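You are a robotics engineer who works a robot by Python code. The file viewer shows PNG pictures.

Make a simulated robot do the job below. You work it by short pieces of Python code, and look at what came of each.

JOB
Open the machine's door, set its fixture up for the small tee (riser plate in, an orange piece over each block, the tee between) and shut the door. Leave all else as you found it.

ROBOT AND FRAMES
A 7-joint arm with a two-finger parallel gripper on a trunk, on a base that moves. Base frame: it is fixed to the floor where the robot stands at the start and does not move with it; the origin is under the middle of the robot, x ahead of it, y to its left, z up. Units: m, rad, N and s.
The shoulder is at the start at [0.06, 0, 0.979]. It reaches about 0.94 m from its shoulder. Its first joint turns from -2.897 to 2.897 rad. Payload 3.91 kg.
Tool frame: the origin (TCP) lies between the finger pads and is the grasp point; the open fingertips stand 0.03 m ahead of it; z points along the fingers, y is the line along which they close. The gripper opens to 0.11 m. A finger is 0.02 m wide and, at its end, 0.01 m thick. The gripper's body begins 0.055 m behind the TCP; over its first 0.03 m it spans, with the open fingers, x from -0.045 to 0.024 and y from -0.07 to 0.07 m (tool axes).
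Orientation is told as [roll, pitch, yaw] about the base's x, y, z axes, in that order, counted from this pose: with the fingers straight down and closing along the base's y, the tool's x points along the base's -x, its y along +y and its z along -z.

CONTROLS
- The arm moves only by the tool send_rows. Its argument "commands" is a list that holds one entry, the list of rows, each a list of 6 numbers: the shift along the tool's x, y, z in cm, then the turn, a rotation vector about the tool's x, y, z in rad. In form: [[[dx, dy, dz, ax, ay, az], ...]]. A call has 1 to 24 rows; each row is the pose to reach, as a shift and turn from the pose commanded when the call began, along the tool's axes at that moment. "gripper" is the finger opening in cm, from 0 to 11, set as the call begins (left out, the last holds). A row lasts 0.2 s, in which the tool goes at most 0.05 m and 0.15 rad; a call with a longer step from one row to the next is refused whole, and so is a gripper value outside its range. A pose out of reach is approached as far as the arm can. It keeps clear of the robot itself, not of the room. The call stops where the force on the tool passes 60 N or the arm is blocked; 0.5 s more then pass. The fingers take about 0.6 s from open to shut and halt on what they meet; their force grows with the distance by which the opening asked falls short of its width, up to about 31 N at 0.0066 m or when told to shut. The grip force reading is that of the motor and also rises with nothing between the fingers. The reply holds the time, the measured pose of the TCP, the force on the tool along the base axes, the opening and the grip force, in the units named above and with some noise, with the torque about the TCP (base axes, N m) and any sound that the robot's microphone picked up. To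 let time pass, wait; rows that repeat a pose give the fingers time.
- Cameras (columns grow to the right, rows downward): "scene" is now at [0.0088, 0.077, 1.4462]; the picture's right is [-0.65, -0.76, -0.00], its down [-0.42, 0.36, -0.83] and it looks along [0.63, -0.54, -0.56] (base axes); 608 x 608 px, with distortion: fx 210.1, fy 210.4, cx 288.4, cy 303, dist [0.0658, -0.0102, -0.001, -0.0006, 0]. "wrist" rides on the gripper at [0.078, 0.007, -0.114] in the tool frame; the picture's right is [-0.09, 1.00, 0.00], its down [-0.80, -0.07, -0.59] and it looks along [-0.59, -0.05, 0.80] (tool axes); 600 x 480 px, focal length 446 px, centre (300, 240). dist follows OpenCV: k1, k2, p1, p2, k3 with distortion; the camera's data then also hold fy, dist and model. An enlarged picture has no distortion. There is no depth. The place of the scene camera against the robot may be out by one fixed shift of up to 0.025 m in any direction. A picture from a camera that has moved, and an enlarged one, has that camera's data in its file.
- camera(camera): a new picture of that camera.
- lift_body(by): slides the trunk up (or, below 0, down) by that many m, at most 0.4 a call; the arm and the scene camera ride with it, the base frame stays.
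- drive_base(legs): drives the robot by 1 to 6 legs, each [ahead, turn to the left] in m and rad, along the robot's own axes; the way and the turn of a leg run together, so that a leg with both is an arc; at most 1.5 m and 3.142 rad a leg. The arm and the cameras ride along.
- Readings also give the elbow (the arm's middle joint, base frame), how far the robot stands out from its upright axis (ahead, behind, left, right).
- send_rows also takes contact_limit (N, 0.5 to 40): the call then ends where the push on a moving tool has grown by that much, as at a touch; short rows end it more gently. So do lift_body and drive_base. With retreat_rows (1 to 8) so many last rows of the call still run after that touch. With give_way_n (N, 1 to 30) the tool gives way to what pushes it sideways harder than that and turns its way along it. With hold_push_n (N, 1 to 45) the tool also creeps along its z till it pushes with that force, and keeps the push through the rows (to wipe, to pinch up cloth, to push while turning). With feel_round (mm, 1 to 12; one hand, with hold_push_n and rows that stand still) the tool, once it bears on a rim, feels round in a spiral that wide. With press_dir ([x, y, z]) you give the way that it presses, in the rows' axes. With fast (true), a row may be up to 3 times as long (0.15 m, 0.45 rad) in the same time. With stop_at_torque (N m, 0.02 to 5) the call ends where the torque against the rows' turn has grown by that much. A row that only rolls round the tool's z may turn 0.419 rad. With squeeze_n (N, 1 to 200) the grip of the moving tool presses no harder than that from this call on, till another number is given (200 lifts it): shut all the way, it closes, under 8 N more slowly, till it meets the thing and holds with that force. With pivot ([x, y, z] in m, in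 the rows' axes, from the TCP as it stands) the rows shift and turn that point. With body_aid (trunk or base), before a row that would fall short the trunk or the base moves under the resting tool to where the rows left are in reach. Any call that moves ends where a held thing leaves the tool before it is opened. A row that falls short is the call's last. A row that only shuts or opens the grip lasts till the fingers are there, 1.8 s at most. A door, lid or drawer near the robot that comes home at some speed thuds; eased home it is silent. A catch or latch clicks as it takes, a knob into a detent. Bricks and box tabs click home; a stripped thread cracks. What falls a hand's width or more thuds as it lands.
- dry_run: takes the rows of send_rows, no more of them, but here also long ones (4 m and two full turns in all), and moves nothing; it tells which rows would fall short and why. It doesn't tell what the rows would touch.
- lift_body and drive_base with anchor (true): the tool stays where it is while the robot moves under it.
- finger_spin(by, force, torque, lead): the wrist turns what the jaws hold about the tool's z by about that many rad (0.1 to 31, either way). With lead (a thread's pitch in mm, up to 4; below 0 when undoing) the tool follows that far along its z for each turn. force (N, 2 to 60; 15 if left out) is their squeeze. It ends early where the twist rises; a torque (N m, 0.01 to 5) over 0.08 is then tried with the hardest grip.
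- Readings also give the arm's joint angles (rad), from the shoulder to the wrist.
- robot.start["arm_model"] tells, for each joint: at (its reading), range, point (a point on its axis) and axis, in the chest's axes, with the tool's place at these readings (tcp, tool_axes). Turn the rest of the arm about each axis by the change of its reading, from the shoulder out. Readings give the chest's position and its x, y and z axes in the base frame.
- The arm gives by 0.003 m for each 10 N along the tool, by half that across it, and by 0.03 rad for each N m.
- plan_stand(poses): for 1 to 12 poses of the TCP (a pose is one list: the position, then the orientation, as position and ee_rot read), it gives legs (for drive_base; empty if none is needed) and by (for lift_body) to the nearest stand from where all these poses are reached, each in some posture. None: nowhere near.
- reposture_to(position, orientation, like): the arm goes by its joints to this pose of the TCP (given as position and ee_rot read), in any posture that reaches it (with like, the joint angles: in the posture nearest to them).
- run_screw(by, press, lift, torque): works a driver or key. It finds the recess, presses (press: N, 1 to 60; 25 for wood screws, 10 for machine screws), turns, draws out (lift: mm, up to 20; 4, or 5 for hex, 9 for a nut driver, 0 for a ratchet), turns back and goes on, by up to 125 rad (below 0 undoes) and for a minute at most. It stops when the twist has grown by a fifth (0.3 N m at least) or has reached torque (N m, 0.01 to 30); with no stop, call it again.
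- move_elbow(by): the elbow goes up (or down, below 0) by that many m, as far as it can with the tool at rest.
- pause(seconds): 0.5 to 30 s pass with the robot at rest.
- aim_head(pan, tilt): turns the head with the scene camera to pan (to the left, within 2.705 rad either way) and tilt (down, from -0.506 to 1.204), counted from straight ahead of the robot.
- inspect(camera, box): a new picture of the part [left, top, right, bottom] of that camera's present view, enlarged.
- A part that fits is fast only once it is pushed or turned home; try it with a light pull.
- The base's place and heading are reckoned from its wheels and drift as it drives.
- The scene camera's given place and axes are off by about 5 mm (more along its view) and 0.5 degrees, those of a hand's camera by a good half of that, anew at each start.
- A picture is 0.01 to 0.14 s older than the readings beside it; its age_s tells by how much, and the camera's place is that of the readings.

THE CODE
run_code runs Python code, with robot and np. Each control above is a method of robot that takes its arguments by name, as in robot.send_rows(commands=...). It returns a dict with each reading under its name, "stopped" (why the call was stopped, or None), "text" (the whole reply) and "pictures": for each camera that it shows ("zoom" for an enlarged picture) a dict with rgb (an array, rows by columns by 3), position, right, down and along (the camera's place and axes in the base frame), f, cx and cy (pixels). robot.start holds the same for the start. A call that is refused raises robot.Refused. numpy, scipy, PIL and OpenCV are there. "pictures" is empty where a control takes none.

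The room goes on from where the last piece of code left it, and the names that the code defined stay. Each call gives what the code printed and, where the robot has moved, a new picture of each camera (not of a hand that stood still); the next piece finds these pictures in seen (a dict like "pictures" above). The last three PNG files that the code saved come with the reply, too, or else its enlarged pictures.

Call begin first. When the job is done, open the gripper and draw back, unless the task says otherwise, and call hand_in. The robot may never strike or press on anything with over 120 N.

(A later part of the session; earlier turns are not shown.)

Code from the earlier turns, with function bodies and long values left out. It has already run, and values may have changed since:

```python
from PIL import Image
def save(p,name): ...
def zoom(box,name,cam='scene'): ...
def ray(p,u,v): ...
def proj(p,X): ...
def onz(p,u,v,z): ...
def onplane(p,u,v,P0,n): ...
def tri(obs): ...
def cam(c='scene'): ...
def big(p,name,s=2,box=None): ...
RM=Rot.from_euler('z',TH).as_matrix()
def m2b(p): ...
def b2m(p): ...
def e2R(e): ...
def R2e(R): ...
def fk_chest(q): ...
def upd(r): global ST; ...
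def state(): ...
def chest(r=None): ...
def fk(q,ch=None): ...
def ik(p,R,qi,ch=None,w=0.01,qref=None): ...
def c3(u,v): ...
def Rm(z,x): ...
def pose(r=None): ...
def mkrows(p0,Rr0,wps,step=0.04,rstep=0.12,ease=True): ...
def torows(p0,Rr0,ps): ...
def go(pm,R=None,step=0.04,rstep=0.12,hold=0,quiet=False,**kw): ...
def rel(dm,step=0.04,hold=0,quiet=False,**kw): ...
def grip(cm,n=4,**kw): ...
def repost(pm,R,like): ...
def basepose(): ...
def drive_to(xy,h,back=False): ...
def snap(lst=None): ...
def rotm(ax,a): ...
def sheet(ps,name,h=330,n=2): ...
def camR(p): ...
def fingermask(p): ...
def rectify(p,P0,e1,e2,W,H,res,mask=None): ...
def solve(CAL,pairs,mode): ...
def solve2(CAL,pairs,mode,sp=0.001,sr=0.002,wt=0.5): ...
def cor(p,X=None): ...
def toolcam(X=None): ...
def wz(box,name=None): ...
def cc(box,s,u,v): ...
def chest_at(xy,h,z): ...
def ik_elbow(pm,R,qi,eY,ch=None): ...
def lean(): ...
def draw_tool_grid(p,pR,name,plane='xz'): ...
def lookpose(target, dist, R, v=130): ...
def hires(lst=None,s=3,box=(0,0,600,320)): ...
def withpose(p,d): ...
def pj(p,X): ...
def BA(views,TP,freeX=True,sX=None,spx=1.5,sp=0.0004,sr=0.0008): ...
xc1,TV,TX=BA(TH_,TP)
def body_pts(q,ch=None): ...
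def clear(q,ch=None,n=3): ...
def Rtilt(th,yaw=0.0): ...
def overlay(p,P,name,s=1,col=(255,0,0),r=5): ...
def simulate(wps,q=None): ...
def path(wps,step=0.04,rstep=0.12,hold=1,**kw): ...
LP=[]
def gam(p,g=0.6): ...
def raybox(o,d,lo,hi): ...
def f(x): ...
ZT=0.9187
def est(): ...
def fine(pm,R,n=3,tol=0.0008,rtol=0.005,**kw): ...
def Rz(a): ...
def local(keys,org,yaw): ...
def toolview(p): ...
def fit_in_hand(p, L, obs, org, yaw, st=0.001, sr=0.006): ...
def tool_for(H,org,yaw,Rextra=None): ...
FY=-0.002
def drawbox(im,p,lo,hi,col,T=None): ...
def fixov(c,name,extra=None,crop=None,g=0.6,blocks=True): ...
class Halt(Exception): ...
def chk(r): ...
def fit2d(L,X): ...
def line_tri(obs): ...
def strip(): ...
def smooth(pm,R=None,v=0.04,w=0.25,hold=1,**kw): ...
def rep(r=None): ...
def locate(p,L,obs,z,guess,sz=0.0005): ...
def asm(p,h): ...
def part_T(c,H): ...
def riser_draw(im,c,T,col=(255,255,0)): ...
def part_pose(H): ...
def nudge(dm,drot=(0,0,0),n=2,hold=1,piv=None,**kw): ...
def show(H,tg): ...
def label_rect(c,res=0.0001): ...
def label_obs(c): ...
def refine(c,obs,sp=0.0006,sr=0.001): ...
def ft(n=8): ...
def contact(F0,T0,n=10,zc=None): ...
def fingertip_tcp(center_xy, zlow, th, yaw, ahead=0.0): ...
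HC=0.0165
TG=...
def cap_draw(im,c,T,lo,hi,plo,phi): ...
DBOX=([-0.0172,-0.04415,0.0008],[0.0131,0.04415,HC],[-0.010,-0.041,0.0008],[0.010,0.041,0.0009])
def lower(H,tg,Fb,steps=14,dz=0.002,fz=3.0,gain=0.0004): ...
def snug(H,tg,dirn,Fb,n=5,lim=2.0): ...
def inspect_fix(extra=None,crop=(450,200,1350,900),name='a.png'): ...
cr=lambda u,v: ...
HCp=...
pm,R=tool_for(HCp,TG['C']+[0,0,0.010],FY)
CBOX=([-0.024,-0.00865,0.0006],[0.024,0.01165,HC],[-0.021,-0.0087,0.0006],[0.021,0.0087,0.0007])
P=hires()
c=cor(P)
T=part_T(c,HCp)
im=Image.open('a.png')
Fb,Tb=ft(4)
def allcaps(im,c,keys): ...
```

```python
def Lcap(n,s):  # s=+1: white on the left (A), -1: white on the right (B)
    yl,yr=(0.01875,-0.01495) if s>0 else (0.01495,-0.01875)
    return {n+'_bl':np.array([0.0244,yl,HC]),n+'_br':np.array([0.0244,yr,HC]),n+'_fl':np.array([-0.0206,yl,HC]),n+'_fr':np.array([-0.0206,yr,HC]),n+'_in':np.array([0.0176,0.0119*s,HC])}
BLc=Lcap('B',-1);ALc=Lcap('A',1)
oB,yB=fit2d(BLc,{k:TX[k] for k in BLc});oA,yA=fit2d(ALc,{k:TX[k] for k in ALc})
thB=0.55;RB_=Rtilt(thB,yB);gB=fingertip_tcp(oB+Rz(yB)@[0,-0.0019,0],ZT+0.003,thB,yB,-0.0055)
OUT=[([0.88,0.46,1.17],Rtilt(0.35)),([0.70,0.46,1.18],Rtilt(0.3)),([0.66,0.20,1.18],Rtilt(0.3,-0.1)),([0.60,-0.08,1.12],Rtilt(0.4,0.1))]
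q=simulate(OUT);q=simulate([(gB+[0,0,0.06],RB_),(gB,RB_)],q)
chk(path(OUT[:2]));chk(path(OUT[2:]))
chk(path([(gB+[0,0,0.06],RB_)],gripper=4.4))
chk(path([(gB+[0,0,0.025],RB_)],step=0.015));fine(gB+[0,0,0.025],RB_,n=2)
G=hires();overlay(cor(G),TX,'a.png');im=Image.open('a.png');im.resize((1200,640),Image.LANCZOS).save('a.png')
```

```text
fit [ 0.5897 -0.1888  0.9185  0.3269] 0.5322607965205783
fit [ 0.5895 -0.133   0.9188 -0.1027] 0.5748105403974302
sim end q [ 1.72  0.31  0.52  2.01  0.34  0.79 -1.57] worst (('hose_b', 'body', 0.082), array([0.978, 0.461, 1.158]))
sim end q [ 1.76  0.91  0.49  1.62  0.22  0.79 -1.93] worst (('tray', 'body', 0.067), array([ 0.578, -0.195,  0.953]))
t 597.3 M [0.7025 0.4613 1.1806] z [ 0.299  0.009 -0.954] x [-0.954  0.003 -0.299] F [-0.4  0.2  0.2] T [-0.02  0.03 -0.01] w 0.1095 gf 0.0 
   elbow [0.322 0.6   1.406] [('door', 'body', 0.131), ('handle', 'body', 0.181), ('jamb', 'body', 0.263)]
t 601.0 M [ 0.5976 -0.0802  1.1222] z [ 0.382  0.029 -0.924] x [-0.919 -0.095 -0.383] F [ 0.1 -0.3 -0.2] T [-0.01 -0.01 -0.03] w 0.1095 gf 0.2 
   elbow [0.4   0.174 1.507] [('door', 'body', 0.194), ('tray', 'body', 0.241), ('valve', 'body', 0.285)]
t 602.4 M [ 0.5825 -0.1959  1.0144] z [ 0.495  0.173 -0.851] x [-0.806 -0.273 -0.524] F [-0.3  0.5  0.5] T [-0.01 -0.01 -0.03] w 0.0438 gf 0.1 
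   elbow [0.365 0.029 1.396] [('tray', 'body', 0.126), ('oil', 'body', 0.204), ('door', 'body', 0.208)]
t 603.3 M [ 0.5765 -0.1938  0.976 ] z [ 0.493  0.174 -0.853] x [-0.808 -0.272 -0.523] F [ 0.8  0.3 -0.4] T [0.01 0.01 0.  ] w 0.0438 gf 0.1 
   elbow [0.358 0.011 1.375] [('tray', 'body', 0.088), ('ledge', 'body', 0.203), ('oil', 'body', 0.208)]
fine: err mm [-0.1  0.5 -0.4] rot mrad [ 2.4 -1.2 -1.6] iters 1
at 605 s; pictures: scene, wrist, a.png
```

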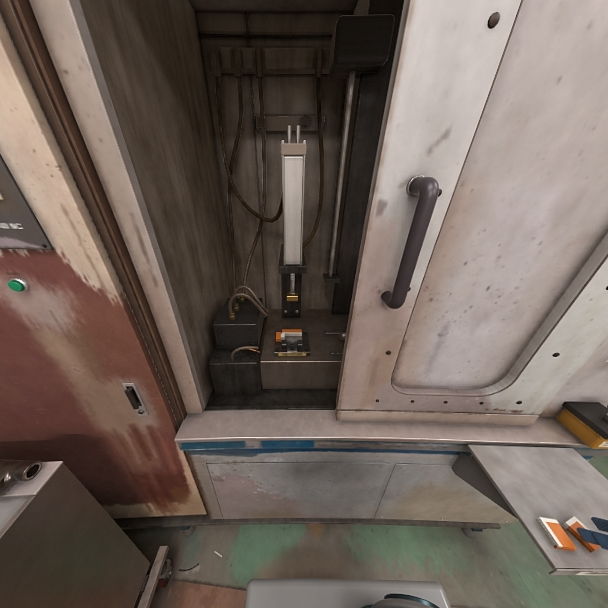

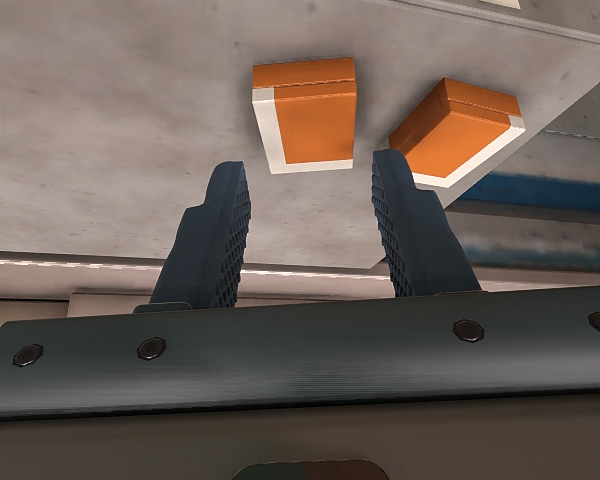

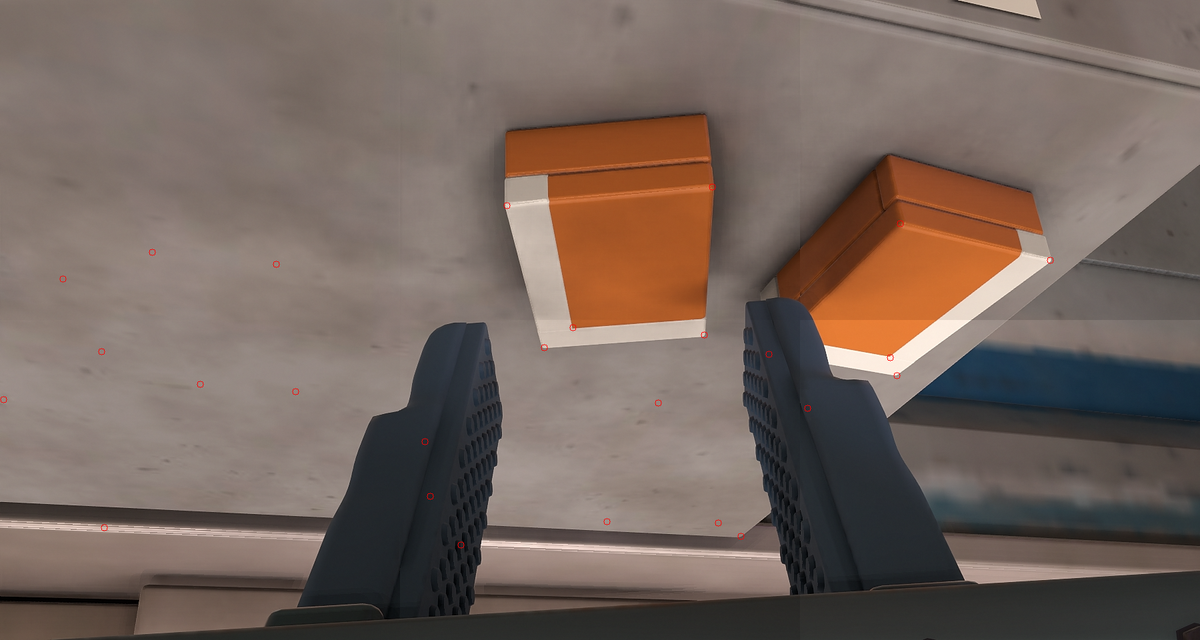

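```python
chk(go(gB,RB_,step=0.005,contact_limit=5,hold=1))
chk(grip(0,6));Gb=hires();rep()
Image.fromarray(Gb['rgb'][250:750,550:1300]).resize((1500,1000),Image.LANCZOS).save('a.png')
```

```text
t 606.8 M [ 0.5786 -0.1941  0.9521] z [ 0.494  0.166 -0.854] x [-0.808 -0.277 -0.521] F [-0.3  0.8 -0.3] T [-0.02 -0.01 -0.02] w 0.0438 gf 0.1 
t 608.4 M [ 0.5784 -0.1937  0.9526] z [ 0.503  0.165 -0.848] x [-0.802 -0.276 -0.529] F [-0.1 -0.3  0.6] T [-0.    0.01  0.  ] w 0.0335 gf 30.9 
   > mean force: [-0.01, 0.02, 0.71]
t 608.9 M [ 0.5784 -0.1937  0.9526] z [ 0.503  0.165 -0.848] x [-0.802 -0.276 -0.529] F [ 0.8  0.2 -0.1] T [-0.01  0.04  0.  ] w 0.0335 gf 31.0 
   > mean force: [0.21, 0.35, 0.99]
at 609 s; pictures: scene, wrist, a.png
```

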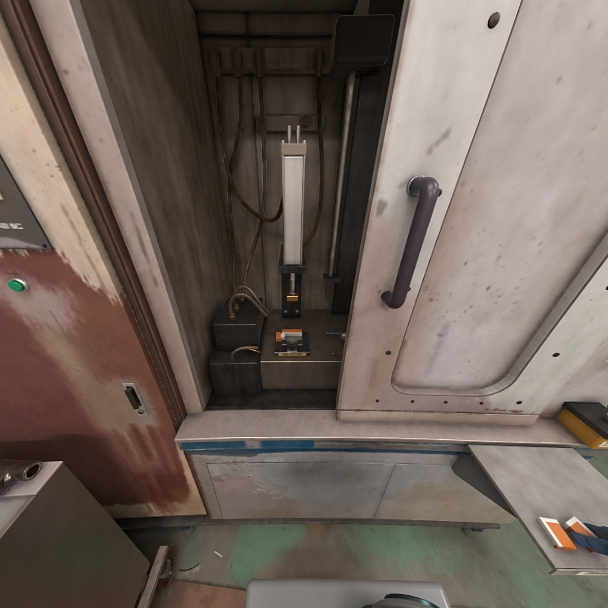

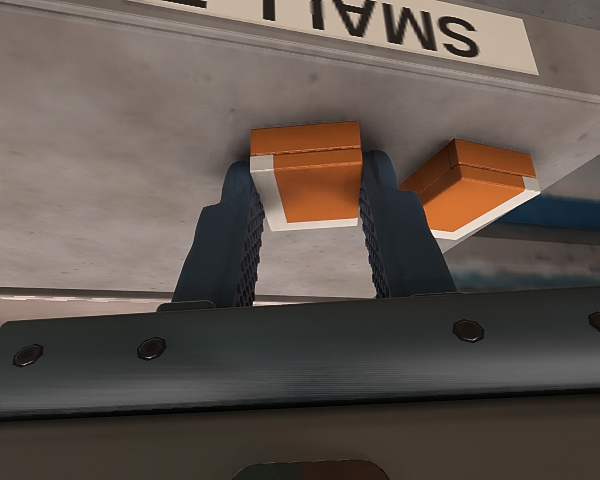

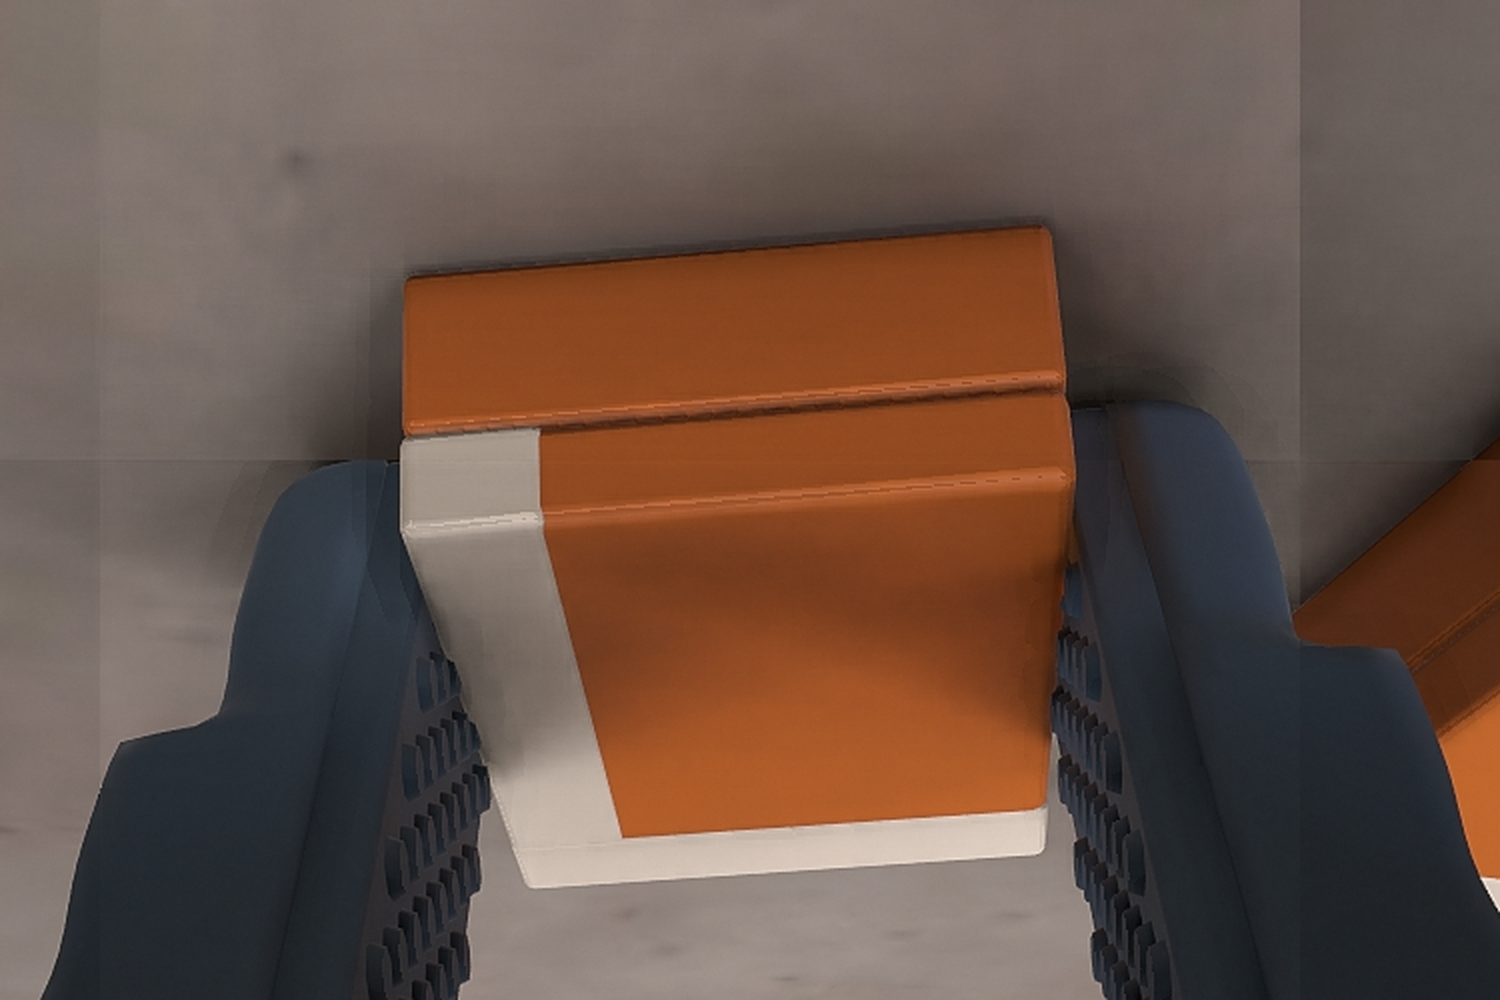

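```python
for k in('B_fl','B_fr'): BLc[k+'0']=np.r_[BLc[k][:2],0.0006]
HB=fit_in_hand(Gb,BLc,{'B_fl':cr(1072,476),'B_fr':cr(403,531),'B_bl':cr(1044,853),'B_br':cr(529,888),'B_in':cr(623,838),'B_fl0':cr(1048,226),'B_fr0':cr(407,279)},np.r_[oB[:2],ZT],yB,st=0.0004,sr=0.004)
pm,R=tool_for(HB,TG['B']+[0,0,0.013],FY);print(pm)
IN=[([0.60,-0.08,1.10],Rtilt(0.4,0.1)),([0.66,0.20,1.16],Rtilt(0.3,0.0)),([0.70,0.46,1.16],Rtilt(0.3)),([0.90,0.47,1.13],Rtilt(0.5))]
q=simulate([(gB+[0,0,0.05],RB_)]+IN+[(pm+[-0.08,0,0.018],R)]);q=simulate([(pm+[-0.004,0,0.016],R),(pm,R)],q);print(clear(q,n=5))
smooth(gB+[0,0,0.05],RB_,v=0.05)
chk(path(IN[:2],step=0.025,rstep=0.08));chk(path(IN[2:],step=0.025,rstep=0.08))
smooth(pm+[-0.08,0,0.018],R,v=0.08,w=0.4)
chk(go(pm+[-0.005,0,0.016],R,step=0.005,contact_limit=6,hold=1))
chk(go(pm,R,step=0.003,contact_limit=5,hold=1));fine(pm,R,n=2,contact_limit=5)
BBOX=([-0.0206,-0.01875,0.0006],[0.0244,0.01495,HC],[-0.0176,-0.0119,0.0006],[0.0176,0.0119,0.0007])
P=hires();c=cor(P);ob=label_obs(c)
if len(ob)>2: c=refine(c,ob)
T=part_T(c,HB);show(HB,TG['B']);print('by picture',((b2m(T[1])-TG['B'])*1000).round(1))
fixov(c,'a.png',lambda im: cap_draw(im,c,T,*BBOX),crop=(300,50,1500,800))
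im=Image.open('a.png');im.resize((1680,1050),Image.LANCZOS).save('a.png')
```

```text
in hand: d rot mrad, mm [-0.4 -7.2 10.3  0.2  0.3  0.6] res px [ 0.8  4.4  0.8  2.7 -0.8 -2.1  1.  -2.  -0.2 -1.6 -1.1 -2.3 -0.7 -2.1]
[1.0833 0.4799 1.0913]
sim end q [ 2.   -1.02  1.76  1.72  1.34  0.85 -0.59] worst (('hose_b', 'body', 0.066), array([1.003, 0.48 , 1.109]))
sim end q [ 2.21 -1.14  1.83  1.41  1.34  0.9  -0.47] worst (('hose', 'body', 0.009), array([1.083, 0.48 , 1.091]))
[('hose', 'body', 0.009), ('hose_b', 'body', 0.029), ('lbox2', 'body', 0.039), ('lbox', 'body', 0.042), ('pad', 'body', 0.056)]
t 610.9 M [ 0.5769 -0.1969  1.0023] z [ 0.496  0.172 -0.851] x [-0.807 -0.271 -0.524] F [ 0.4 -0.5 -0.3] T [0.04 0.01 0.01] w 0.0335 gf 31.0 
t 615.2 M [0.6631 0.2008 1.1565] z [ 0.294 -0.003 -0.956] x [-0.956  0.002 -0.294] F [-0.2 -0.1  0.5] T [0.03 0.03 0.02] w 0.0335 gf 30.9 
   elbow [0.409 0.444 1.517] [('handle', 'wrist', 0.111), ('door', 'body', 0.129), ('ledge', 'body', 0.299)]
t 619.7 M [0.9004 0.4698 1.1307] z [ 0.478 -0.002 -0.879] x [-0.879 -0.004 -0.478] F [ 1.2  0.5 -0.5] T [-0.    0.01 -0.05] w 0.033 gf 30.5 
   elbow [0.49  0.594 1.41 ] [('door', 'body', 0.103), ('lbox', 'body', 0.136), ('hose_b', 'body', 0.163)]
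t 622.1 M [1.0044 0.4797 1.1093] z [ 0.523 -0.008 -0.853] x [-0.852  0.009 -0.523] F [ 0.1  0.  -0.9] T [-0.01 -0.01 -0.02] w 0.033 gf 30.9 
t 625.6 M [1.0762 0.4813 1.1083] z [ 0.523 -0.008 -0.853] x [-0.852  0.009 -0.523] F [ 0.4 -0.2 -0.7] T [0.   0.   0.02] w 0.033 gf 31.1 
t 627.4 M [1.0841 0.4786 1.0904] z [ 0.523 -0.008 -0.853] x [-0.852  0.009 -0.523] F [-0.1  0.6 -0.6] T [-0.01 -0.04  0.04] w 0.033 gf 30.5 
fine: err mm [-0.6 -0.3  0.7] rot mrad [-3.7  1.  -7.6] iters 2
part - target mm [ 0.6  0.6 12.3] rot mrad [ 3.7 -1.   5.6] F [-0.2 -0.   0.1] T [-0.03  0.01  0.01] gf 30.9
by picture [ 0.6  0.6 12.3]
at 631 s; pictures: scene, wrist, a.png
```

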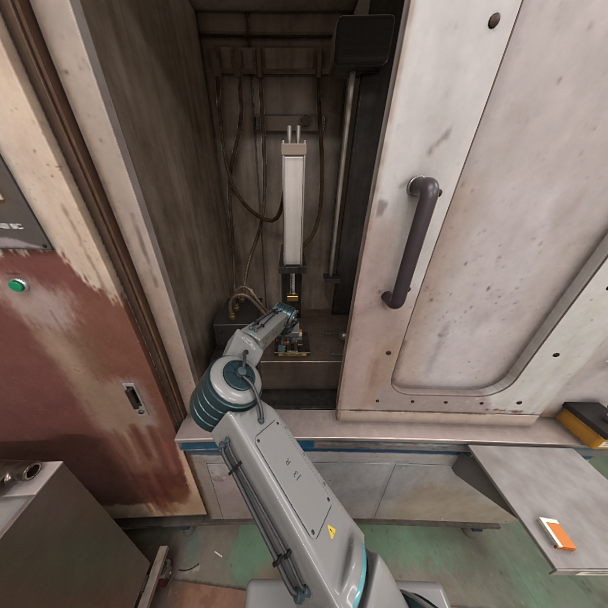

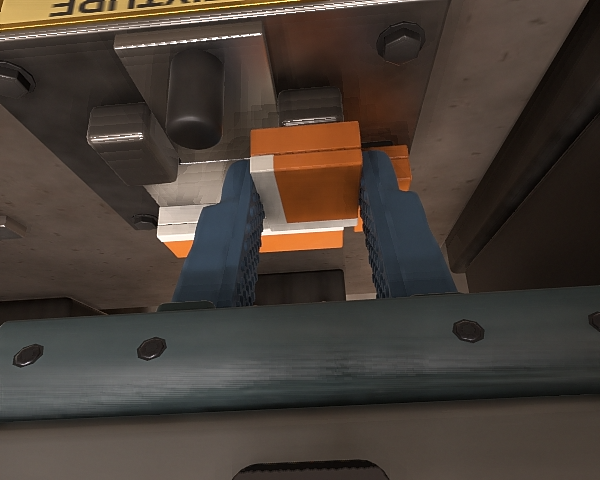

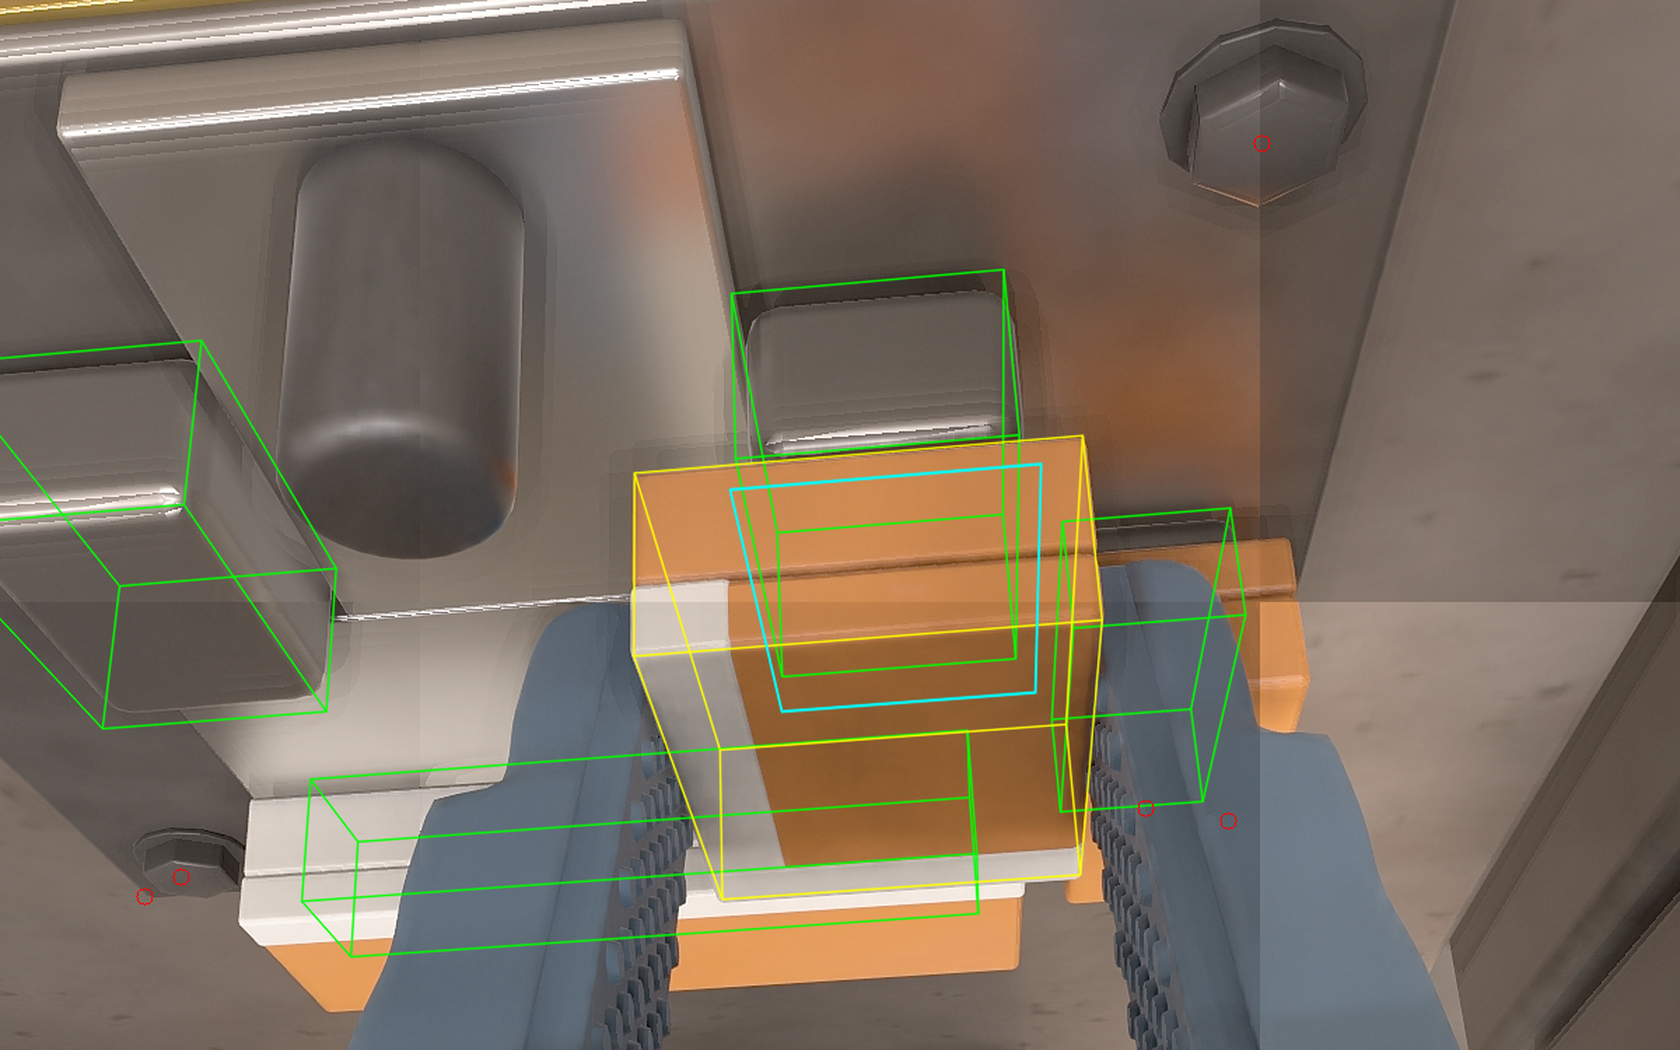

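```python
Fb,Tb=ft(4);print(Fb,Tb)
d=lower(HB,TG['B'],Fb,dz=0.0018)
```

```text
[ 0.0492  0.094  -0.25  ] [ 0.0001 -0.0079 -0.02  ]
part - target mm [ 0.3  1.3 11.7] rot mrad [ 2.9 -0.9  5.9] F [-0.2 -0.1 -0.5] T [-0.    0.06  0.01] gf 31.4
part - target mm [0.4 0.  8.9] rot mrad [3.3 0.  4.7] F [-0.3 -0.2 -0.3] T [-0.01  0.01  0.  ] gf 31.2
part - target mm [-0.4  1.3  6.9] rot mrad [4.  0.3 4.1] F [-0.9 -0.2 -0.7] T [-0.    0.04 -0.01] gf 31.1
part - target mm [0.4 0.9 5.5] rot mrad [ 4.2 -1.1  4.3] F [-0.3  0.  -0.3] T [-0.01  0.01  0.  ] gf 30.7
part - target mm [ 0.4 -0.   4. ] rot mrad [ 3.4 -1.7  4.6] F [-0.2  0.7 -0.2] T [ 0.   -0.01  0.  ] gf 31.3
part - target mm [0.1 0.5 1.4] rot mrad [ 3.1 -0.3  4.8] F [-0.2 -0.1 -0.3] T [-0.02  0.03  0.01] gf 31.4
part - target mm [ 0.7  1.9 -0.2] rot mrad [ 4.3 -1.5  4.3] F [-0.2 -0.2 -0.5] T [ 0.04 -0.02  0.01] gf 31.4
part - target mm [ 0.6  1.5 -1. ] rot mrad [ 3.9 -0.8  5.4] F [0.3 0.1 2.6] T [-0.04  0.02  0.01] gf 30.8
part - target mm [ 0.5  1.3 -1. ] rot mrad [ 4.4 -2.3  5.6] F [0.8 1.1 4.6] T [0.03 0.01 0.  ] gf 30.9
at 647 s; pictures: scene, wrist
```

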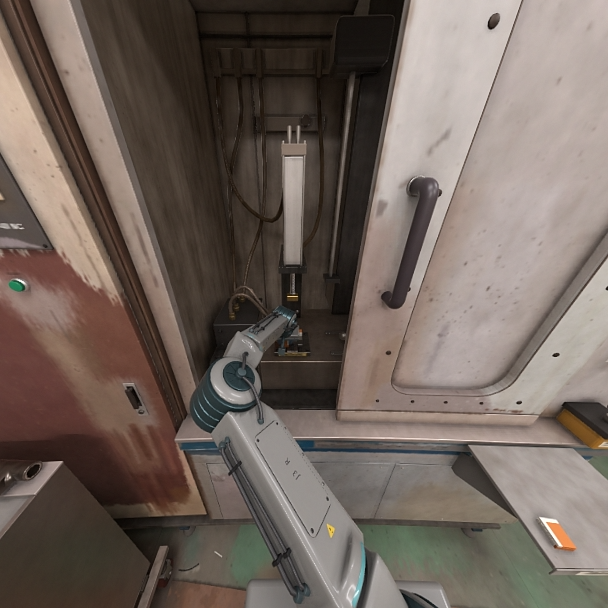

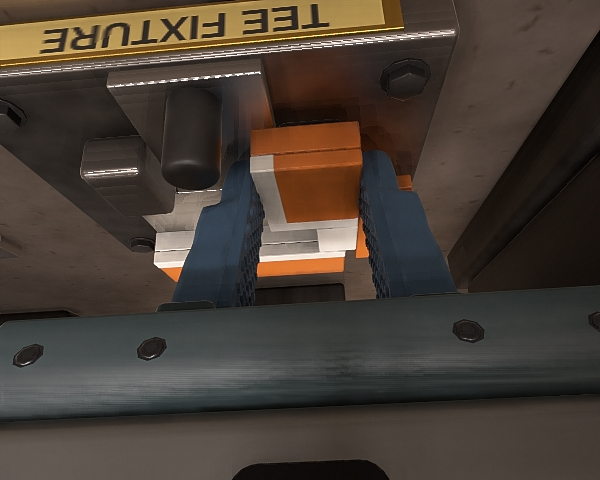

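```python
nudge([0,0,0.0025]);show(HB,TG['B'])
snug(HB,TG['B'],[-1,0,0],Fb,n=5,lim=2.0)
nudge([0.0004,0,0]);
snug(HB,TG['B'],[0,1,0],Fb,n=3,lim=1.5)
nudge([0,-0.0004,-0.0005]);show(HB,TG['B'])
chk(grip(4.2,4))
chk(rel([-0.003,0,0.014],step=0.004,contact_limit=8))
chk(rel([-0.012,0,0.018],step=0.004,contact_limit=8))
chk(path([([1.02,0.47,1.13],Rtilt(0.5)),LP[0]],step=0.02))
chk(grip(11,3))
cB_=inspect_fix(lambda im,c: allcaps(im,c,[('B',BBOX)]))
```

```text
part - target mm [ 0.7 -0.6 -1.6] rot mrad [2.5 1.7 3.7] F [-1.7  1.   0.3] T [ 0.03  0.07 -0.06] gf 30.9
part - target mm [ 0.6 -0.  -0.1] rot mrad [3.  1.7 3.9] F [-0.5  0.2 -0.8] T [ 0.01  0.03 -0.01] gf 30.2
part - target mm [ 0.1  0.6 -0.9] rot mrad [ 4.4 -2.2  3.8] F [0.5 1.3 0.1] T [ 0.    0.   -0.01] gf 30.9
part - target mm [ 0.1  0.6 -1.1] rot mrad [ 4.8 -3.5  3.9] F [2.2 2.3 0.6] T [ 0.05 -0.07  0.  ] gf 31.2
part - target mm [-1.3  0.9 -1.1] rot mrad [ 5.5 -2.6  4.1] F [2.5 2.5 2.1] T [ 0.05 -0.07  0.01] gf 31.6
part - target mm [-1.4  1.  -1.1] rot mrad [ 4.  -1.1  3.3] F [2.3 1.  0.8] T [ 0.02 -0.03 -0.02] gf 30.9
part - target mm [-1.4  0.3 -1.1] rot mrad [ 1.4 -1.8  2.8] F [ 2.9 -0.9  0.8] T [-0.03 -0.04 -0.01] gf 30.7
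part - target mm [-1.4  0.4 -1.2] rot mrad [ 1.3 -2.4  4. ] F [ 3.  -0.   0.8] T [-0.02 -0.08  0.  ] gf 31.2
t 657.5 M [1.0832 0.4807 1.0762] z [ 0.526 -0.006 -0.85 ] x [-0.85   0.003 -0.526] F [ 0.2 -1.   0.5] T [0.01 0.01 0.  ] w 0.0426 gf 0.1 
   > mean force: [0.54, -0.04, 0.05]
t 658.7 M [1.0785 0.4804 1.0912] z [ 0.526 -0.006 -0.85 ] x [-0.85   0.003 -0.526] F [ 0.4 -0.4  0.3] T [ 0.02 -0.    0.01] w 0.0426 gf 0.1 
t 660.5 M [1.0674 0.4793 1.1105] z [ 0.526 -0.006 -0.85 ] x [-0.85   0.003 -0.526] F [-0.2  0.5  0.1] T [0.   0.   0.02] w 0.0426 gf 0.1 
t 662.8 M [1.0118 0.4606 1.1588] z [ 0.245  0.002 -0.969] x [-0.969  0.008 -0.245] F [-0.3  0.4  0.2] T [0. 0. 0.] w 0.0426 gf 0.1 
   elbow [0.623 0.555 1.364] [('hose_b', 'body', 0.059), ('hose', 'body', 0.063), ('pad', 'body', 0.072)]
t 664.0 M [1.0121 0.4611 1.1583] z [ 0.245  0.002 -0.969] x [-0.969  0.008 -0.245] F [-0.5  0.   0. ] T [-0.01 -0.    0.  ] w 0.1102 gf 0.0 
   > mean force: [0.1, 0.03, -0.1]
refine n 7 rot [-0.2 -0.   0.2] shift [0.24 0.27 0.1 ] res 1.1
at 665 s; pictures: scene, wrist, a.png
```

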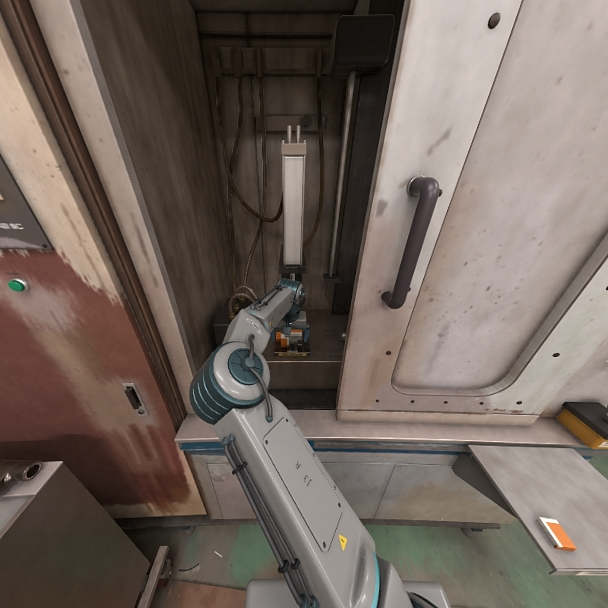

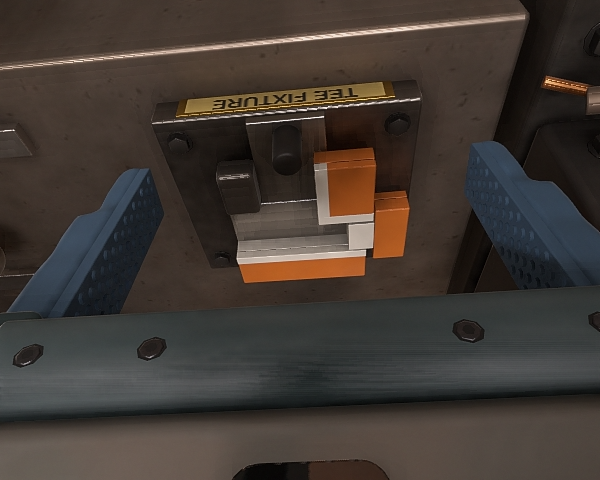

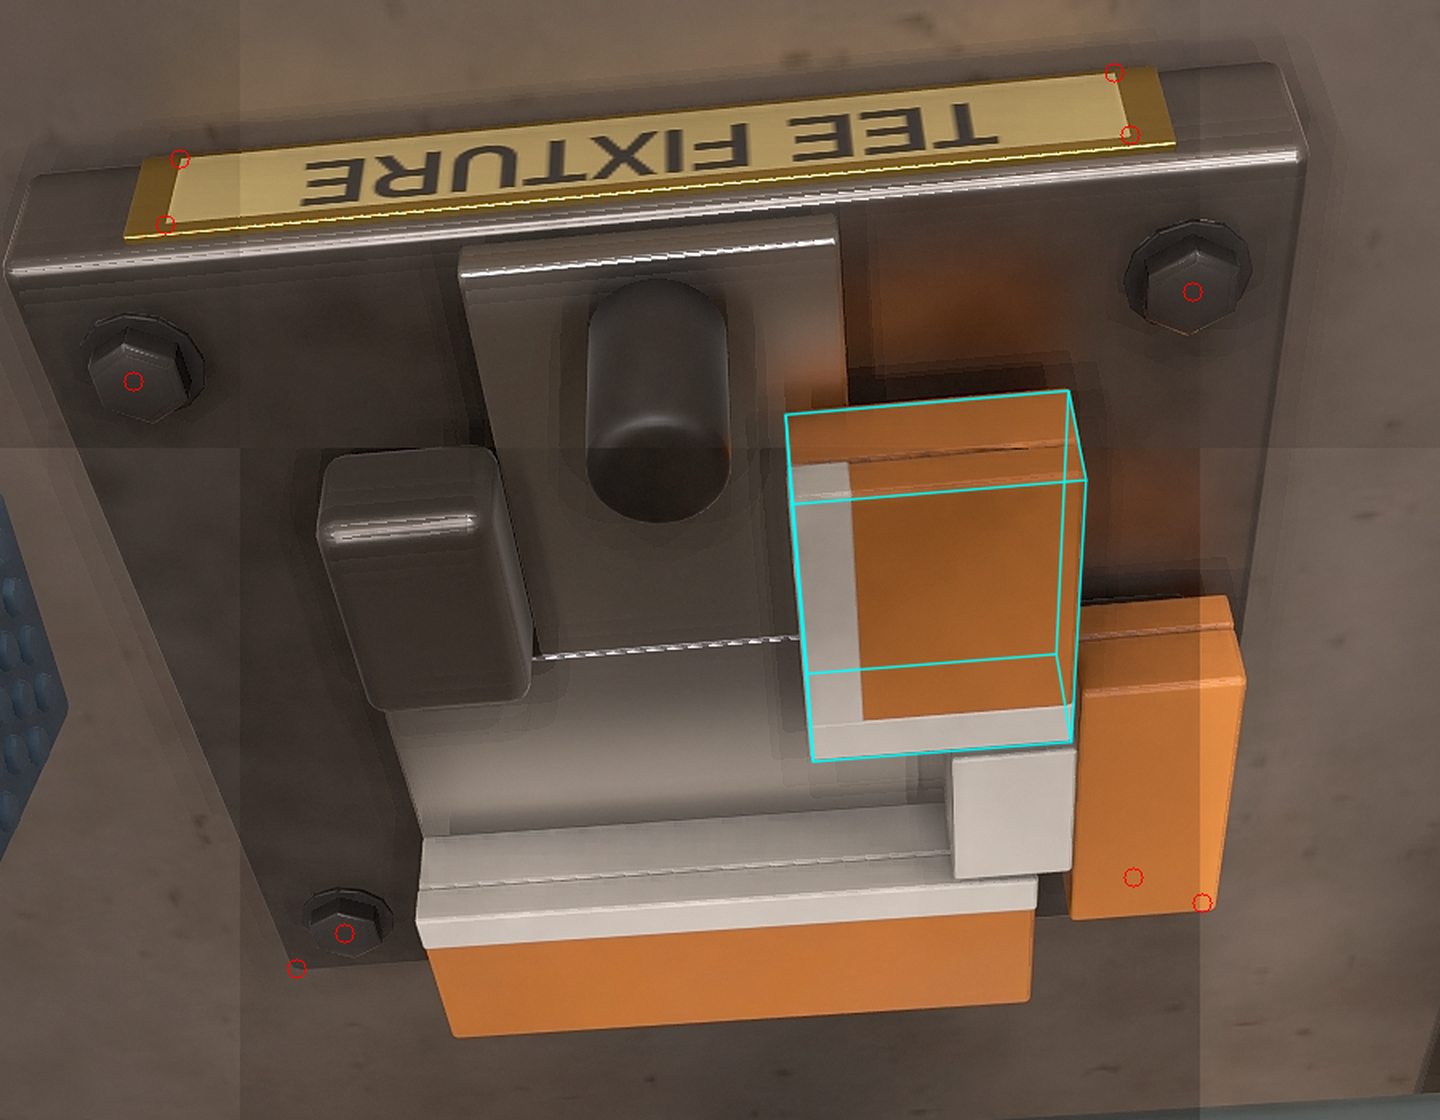

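```python
RA_=Rtilt(thB,yA);gA=fingertip_tcp(oA+Rz(yA)@[0,0.0019,0],ZT+0.003,thB,yA,-0.003)
OUT=[([0.88,0.46,1.17],Rtilt(0.35)),([0.70,0.46,1.18],Rtilt(0.3)),([0.66,0.20,1.18],Rtilt(0.3,-0.1)),([0.60,-0.08,1.11],Rtilt(0.4,-0.1))]
q=simulate(OUT);q=simulate([(gA+[0,0,0.06],RA_),(gA,RA_)],q)
chk(path(OUT[:2]));chk(path(OUT[2:]))
chk(path([(gA+[0,0,0.06],RA_)],gripper=4.6))
chk(path([(gA+[0,0,0.025],RA_)],step=0.015));fine(gA+[0,0,0.025],RA_,n=2)
G=hires();overlay(cor(G),{k:TX[k] for k in ALc},'a.png');im=Image.open('a.png').crop((500,0,1400,700));im.save('a.png')
chk(go(gA,RA_,step=0.005,contact_limit=5,hold=1))
chk(grip(0,6));Gb=hires();rep()
Image.fromarray(Gb['rgb'][250:750,550:1300]).resize((1500,1000),Image.LANCZOS).save('b.png')
```

```text
sim end q [ 1.66  0.28  0.45  2.08  0.39  0.68 -1.43] worst (('hose_b', 'body', 0.082), array([0.978, 0.461, 1.159]))
sim end q [ 1.85  0.76  0.56  2.03  0.5   0.34 -1.82] worst (('tray', 'body', 0.068), array([ 0.58 , -0.13 ,  0.953]))
t 667.0 M [0.6995 0.4589 1.1803] z [ 0.296  0.005 -0.955] x [-0.955 -0.004 -0.296] F [-0.4 -0.3 -0.4] T [ 0.03 -0.01  0.03] w 0.1102 gf 0.1 
   elbow [0.312 0.584 1.423] [('door', 'body', 0.132), ('handle', 'body', 0.18), ('jamb', 'body', 0.265)]
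t 670.6 M [ 0.5995 -0.0801  1.1147] z [ 0.379 -0.043 -0.925] x [-0.92   0.089 -0.381] F [ 0.   0.  -0.6] T [-0.04 -0.01 -0.03] w 0.1102 gf 0.3 
   elbow [0.404 0.186 1.509] [('door', 'body', 0.195), ('tray', 'body', 0.234), ('handle', 'elbow', 0.283)]
t 671.8 M [ 0.5816 -0.13    1.0105] z [ 0.523 -0.049 -0.851] x [-0.846  0.089 -0.525] F [0.4 0.7 0.5] T [0.02 0.02 0.03] w 0.0457 gf 0.1 
   elbow [0.357 0.079 1.445] [('tray', 'body', 0.124), ('door', 'body', 0.223), ('ledge', 'body', 0.233)]
t 672.7 M [ 0.5786 -0.129   0.9768] z [ 0.522 -0.055 -0.851] x [-0.847  0.087 -0.525] F [-0.5  0.2  0.8] T [ 0.01 -0.01  0.01] w 0.0457 gf 0.0 
   elbow [0.347 0.059 1.424] [('tray', 'body', 0.089), ('ledge', 'body', 0.215), ('door', 'body', 0.226)]
fine: err mm [-1.   0.1  0.1] rot mrad [2.2 1.9 0.2] iters 2
t 677.7 M [ 0.5793 -0.1301  0.9538] z [ 0.516 -0.05  -0.855] x [-0.85   0.09  -0.518] F [ 0.9 -0.  -0.6] T [0.01 0.   0.02] w 0.0457 gf 0.1 
t 679.2 M [ 0.5792 -0.1302  0.9538] z [ 0.516 -0.05  -0.855] x [-0.85   0.09  -0.518] F [-0.7 -0.5  0.6] T [-0.    0.04 -0.02] w 0.0334 gf 30.9 
   > mean force: [0.25, -0.08, 0.35]
t 679.7 M [ 0.5792 -0.1302  0.9538] z [ 0.516 -0.05  -0.855] x [-0.85   0.09  -0.518] F [ 0.4 -0.4  0.6] T [ 0.03 -0.01  0.01] w 0.0334 gf 31.1 
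   > mean force: [0.27, 0.6, 0.29]
at 680 s; pictures: scene, wrist, a.png, b.png
```

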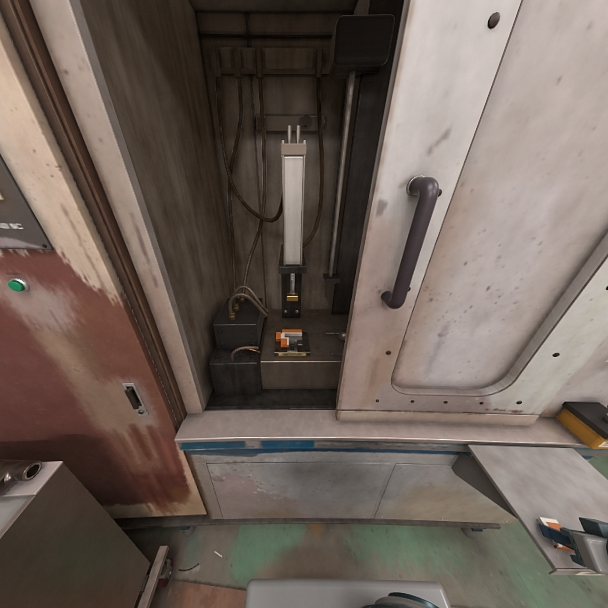

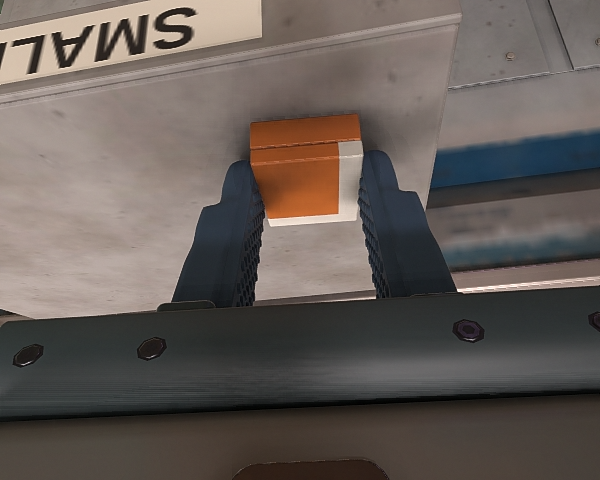

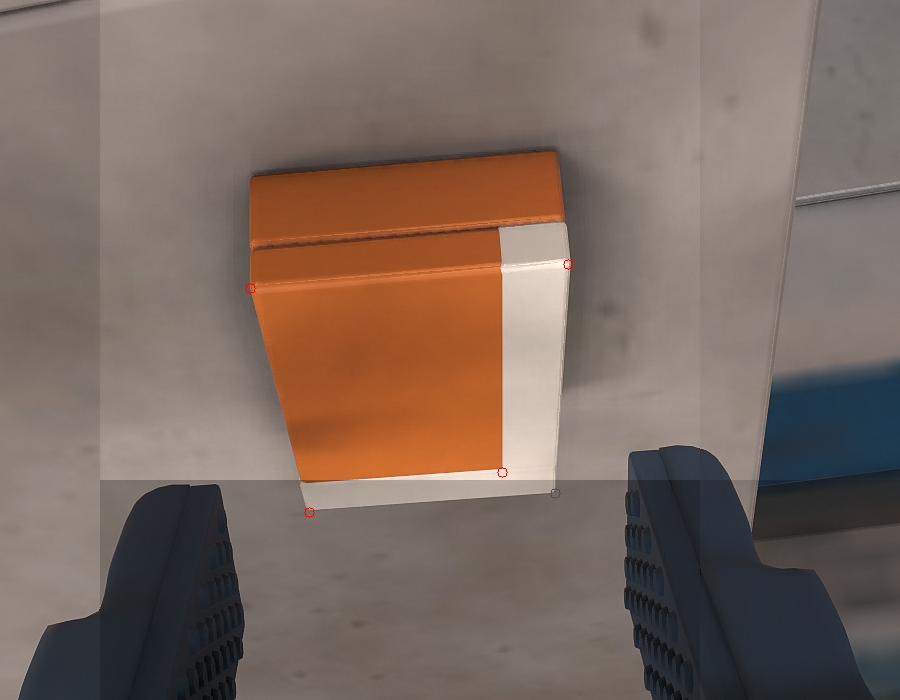

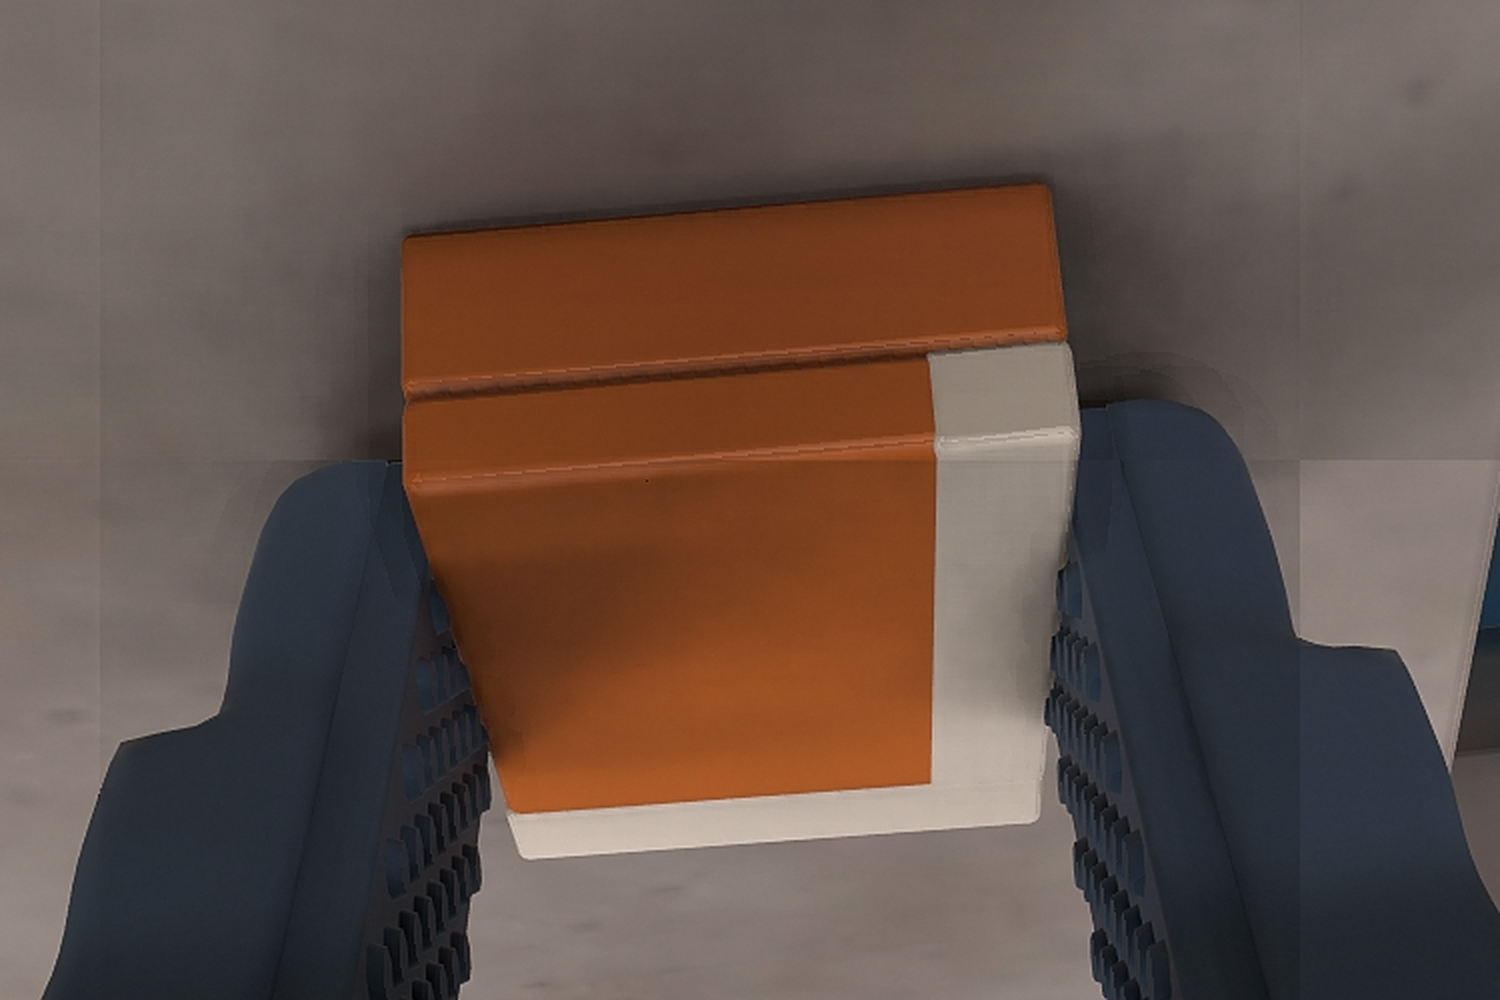

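```python
for k in('A_fl','A_fr'): ALc[k+'0']=np.r_[ALc[k][:2],0.0006]
HA=fit_in_hand(Gb,ALc,{'A_fl':cr(1078,435),'A_fr':cr(405,488),'A_bl':cr(1039,822),'A_br':cr(521,860),'A_in':cr(931,783),'A_fl0':cr(1048,183),'A_fr0':cr(404,237)},np.r_[oA[:2],ZT],yA,st=0.0004,sr=0.004)
pm,R=tool_for(HA,TG['A']+[0,0,0.013],FY);print(pm)
IN=[([0.60,-0.06,1.10],Rtilt(0.4,-0.1)),([0.66,0.20,1.16],Rtilt(0.3,0.0)),([0.70,0.46,1.16],Rtilt(0.3)),([0.90,0.455,1.13],Rtilt(0.5))]
q=simulate([(gA+[0,0,0.05],RA_)]+IN+[(pm+[-0.08,0.005,0.018],R)]);q=simulate([(pm+[-0.004,0,0.016],R),(pm,R)],q);print(clear(q,n=5))
smooth(gA+[0,0,0.05],RA_,v=0.05)
chk(path(IN[:2],step=0.025,rstep=0.08));chk(path(IN[2:],step=0.025,rstep=0.08))
smooth(pm+[-0.08,0.003,0.018],R,v=0.08,w=0.4)
chk(go(pm+[-0.003,0,0.016],R,step=0.005,contact_limit=6,hold=1))
chk(go(pm,R,step=0.003,contact_limit=5,hold=1));fine(pm,R,n=2,contact_limit=5)
ABOX=([-0.0206,-0.01495,0.0006],[0.0244,0.01875,HC],[-0.0176,-0.0119,0.0006],[0.0176,0.0119,0.0007])
P=hires();c=cor(P)
T=part_T(c,HA);show(HA,TG['A'])
fixov(c,'a.png',lambda im: cap_draw(im,c,T,*ABOX),crop=(400,50,1600,800))
im=Image.open('a.png');im.resize((1680,1050),Image.LANCZOS).save('a.png')
```

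```text
in hand: d rot mrad, mm [-0.3 -1.9 -5.4  0.2 -0.1  0.1] res px [ 0.3  2.1 -0.   2.1 -1.2 -0.2  0.7 -0.7  0.7  0.4 -0.3 -2.2 -0.2 -2.4]
[1.085  0.4177 1.0928]
sim end q [ 2.1  -0.95  1.81  1.76  1.35  0.83 -0.75] worst (('door', 'body', 0.065), array([0.97 , 0.433, 1.117]))
sim end q [ 2.31 -1.08  1.89  1.45  1.35  0.89 -0.63] worst (('pad', 'body', 0.048), array([1.081, 0.418, 1.109]))
[('pad', 'body', 0.053), ('hose', 'body', 0.06), ('rod', 'body', 0.081), ('fix', 'body', 0.087), ('door', 'wrist', 0.087)]
t 681.7 M [ 0.5779 -0.1285  1.0023] z [ 0.521 -0.058 -0.851] x [-0.847  0.086 -0.524] F [-0.1 -0.6 -0.6] T [0.01 0.03 0.01] w 0.0334 gf 30.9 
t 685.4 M [0.6619 0.1991 1.1601] z [ 0.293  0.007 -0.956] x [-0.956  0.003 -0.293] F [ 0.4 -0.3 -0.5] T [ 0.01 -0.01 -0.01] w 0.0334 gf 31.3 
   elbow [0.405 0.441 1.521] [('handle', 'wrist', 0.114), ('door', 'body', 0.133), ('ledge', 'body', 0.304)]
t 690.4 M [0.9    0.4546 1.1286] z [ 0.482 -0.002 -0.876] x [-0.876 -0.005 -0.482] F [-0.3  0.2 -0.2] T [-0.02 -0.01  0.03] w 0.0334 gf 30.9 
   elbow [0.492 0.587 1.419] [('door', 'body', 0.086), ('lbox', 'body', 0.141), ('handle', 'wrist', 0.169)]
t 692.9 M [1.005  0.4216 1.1134] z [ 0.513  0.006 -0.858] x [-0.858 -0.002 -0.513] F [ 0.2  0.8 -1. ] T [-0.    0.01  0.  ] w 0.0334 gf 30.5 
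t 696.8 M [1.0804 0.4173 1.1086] z [ 0.52   0.003 -0.854] x [-0.854 -0.003 -0.52 ] F [ 0.1 -0.4  0. ] T [ 0.   -0.01 -0.01] w 0.0334 gf 30.5 
t 698.4 M [1.085  0.4171 1.0931] z [ 0.511  0.01  -0.86 ] x [-0.86   0.003 -0.511] F [ 0.4 -0.1 -1. ] T [ 0.01 -0.02  0.01] w 0.0334 gf 31.0 
fine: err mm [-0.1  0.7 -1. ] rot mrad [ 0.7 -4.9  0.2] iters 2
part - target mm [-0.1 -0.8 14. ] rot mrad [-1.6  4.9 -2.7] F [-0.1 -0.3 -0.4] T [ 0.02 -0.03 -0.01] gf 31.0
at 702 s; pictures: scene, wrist, a.png
```

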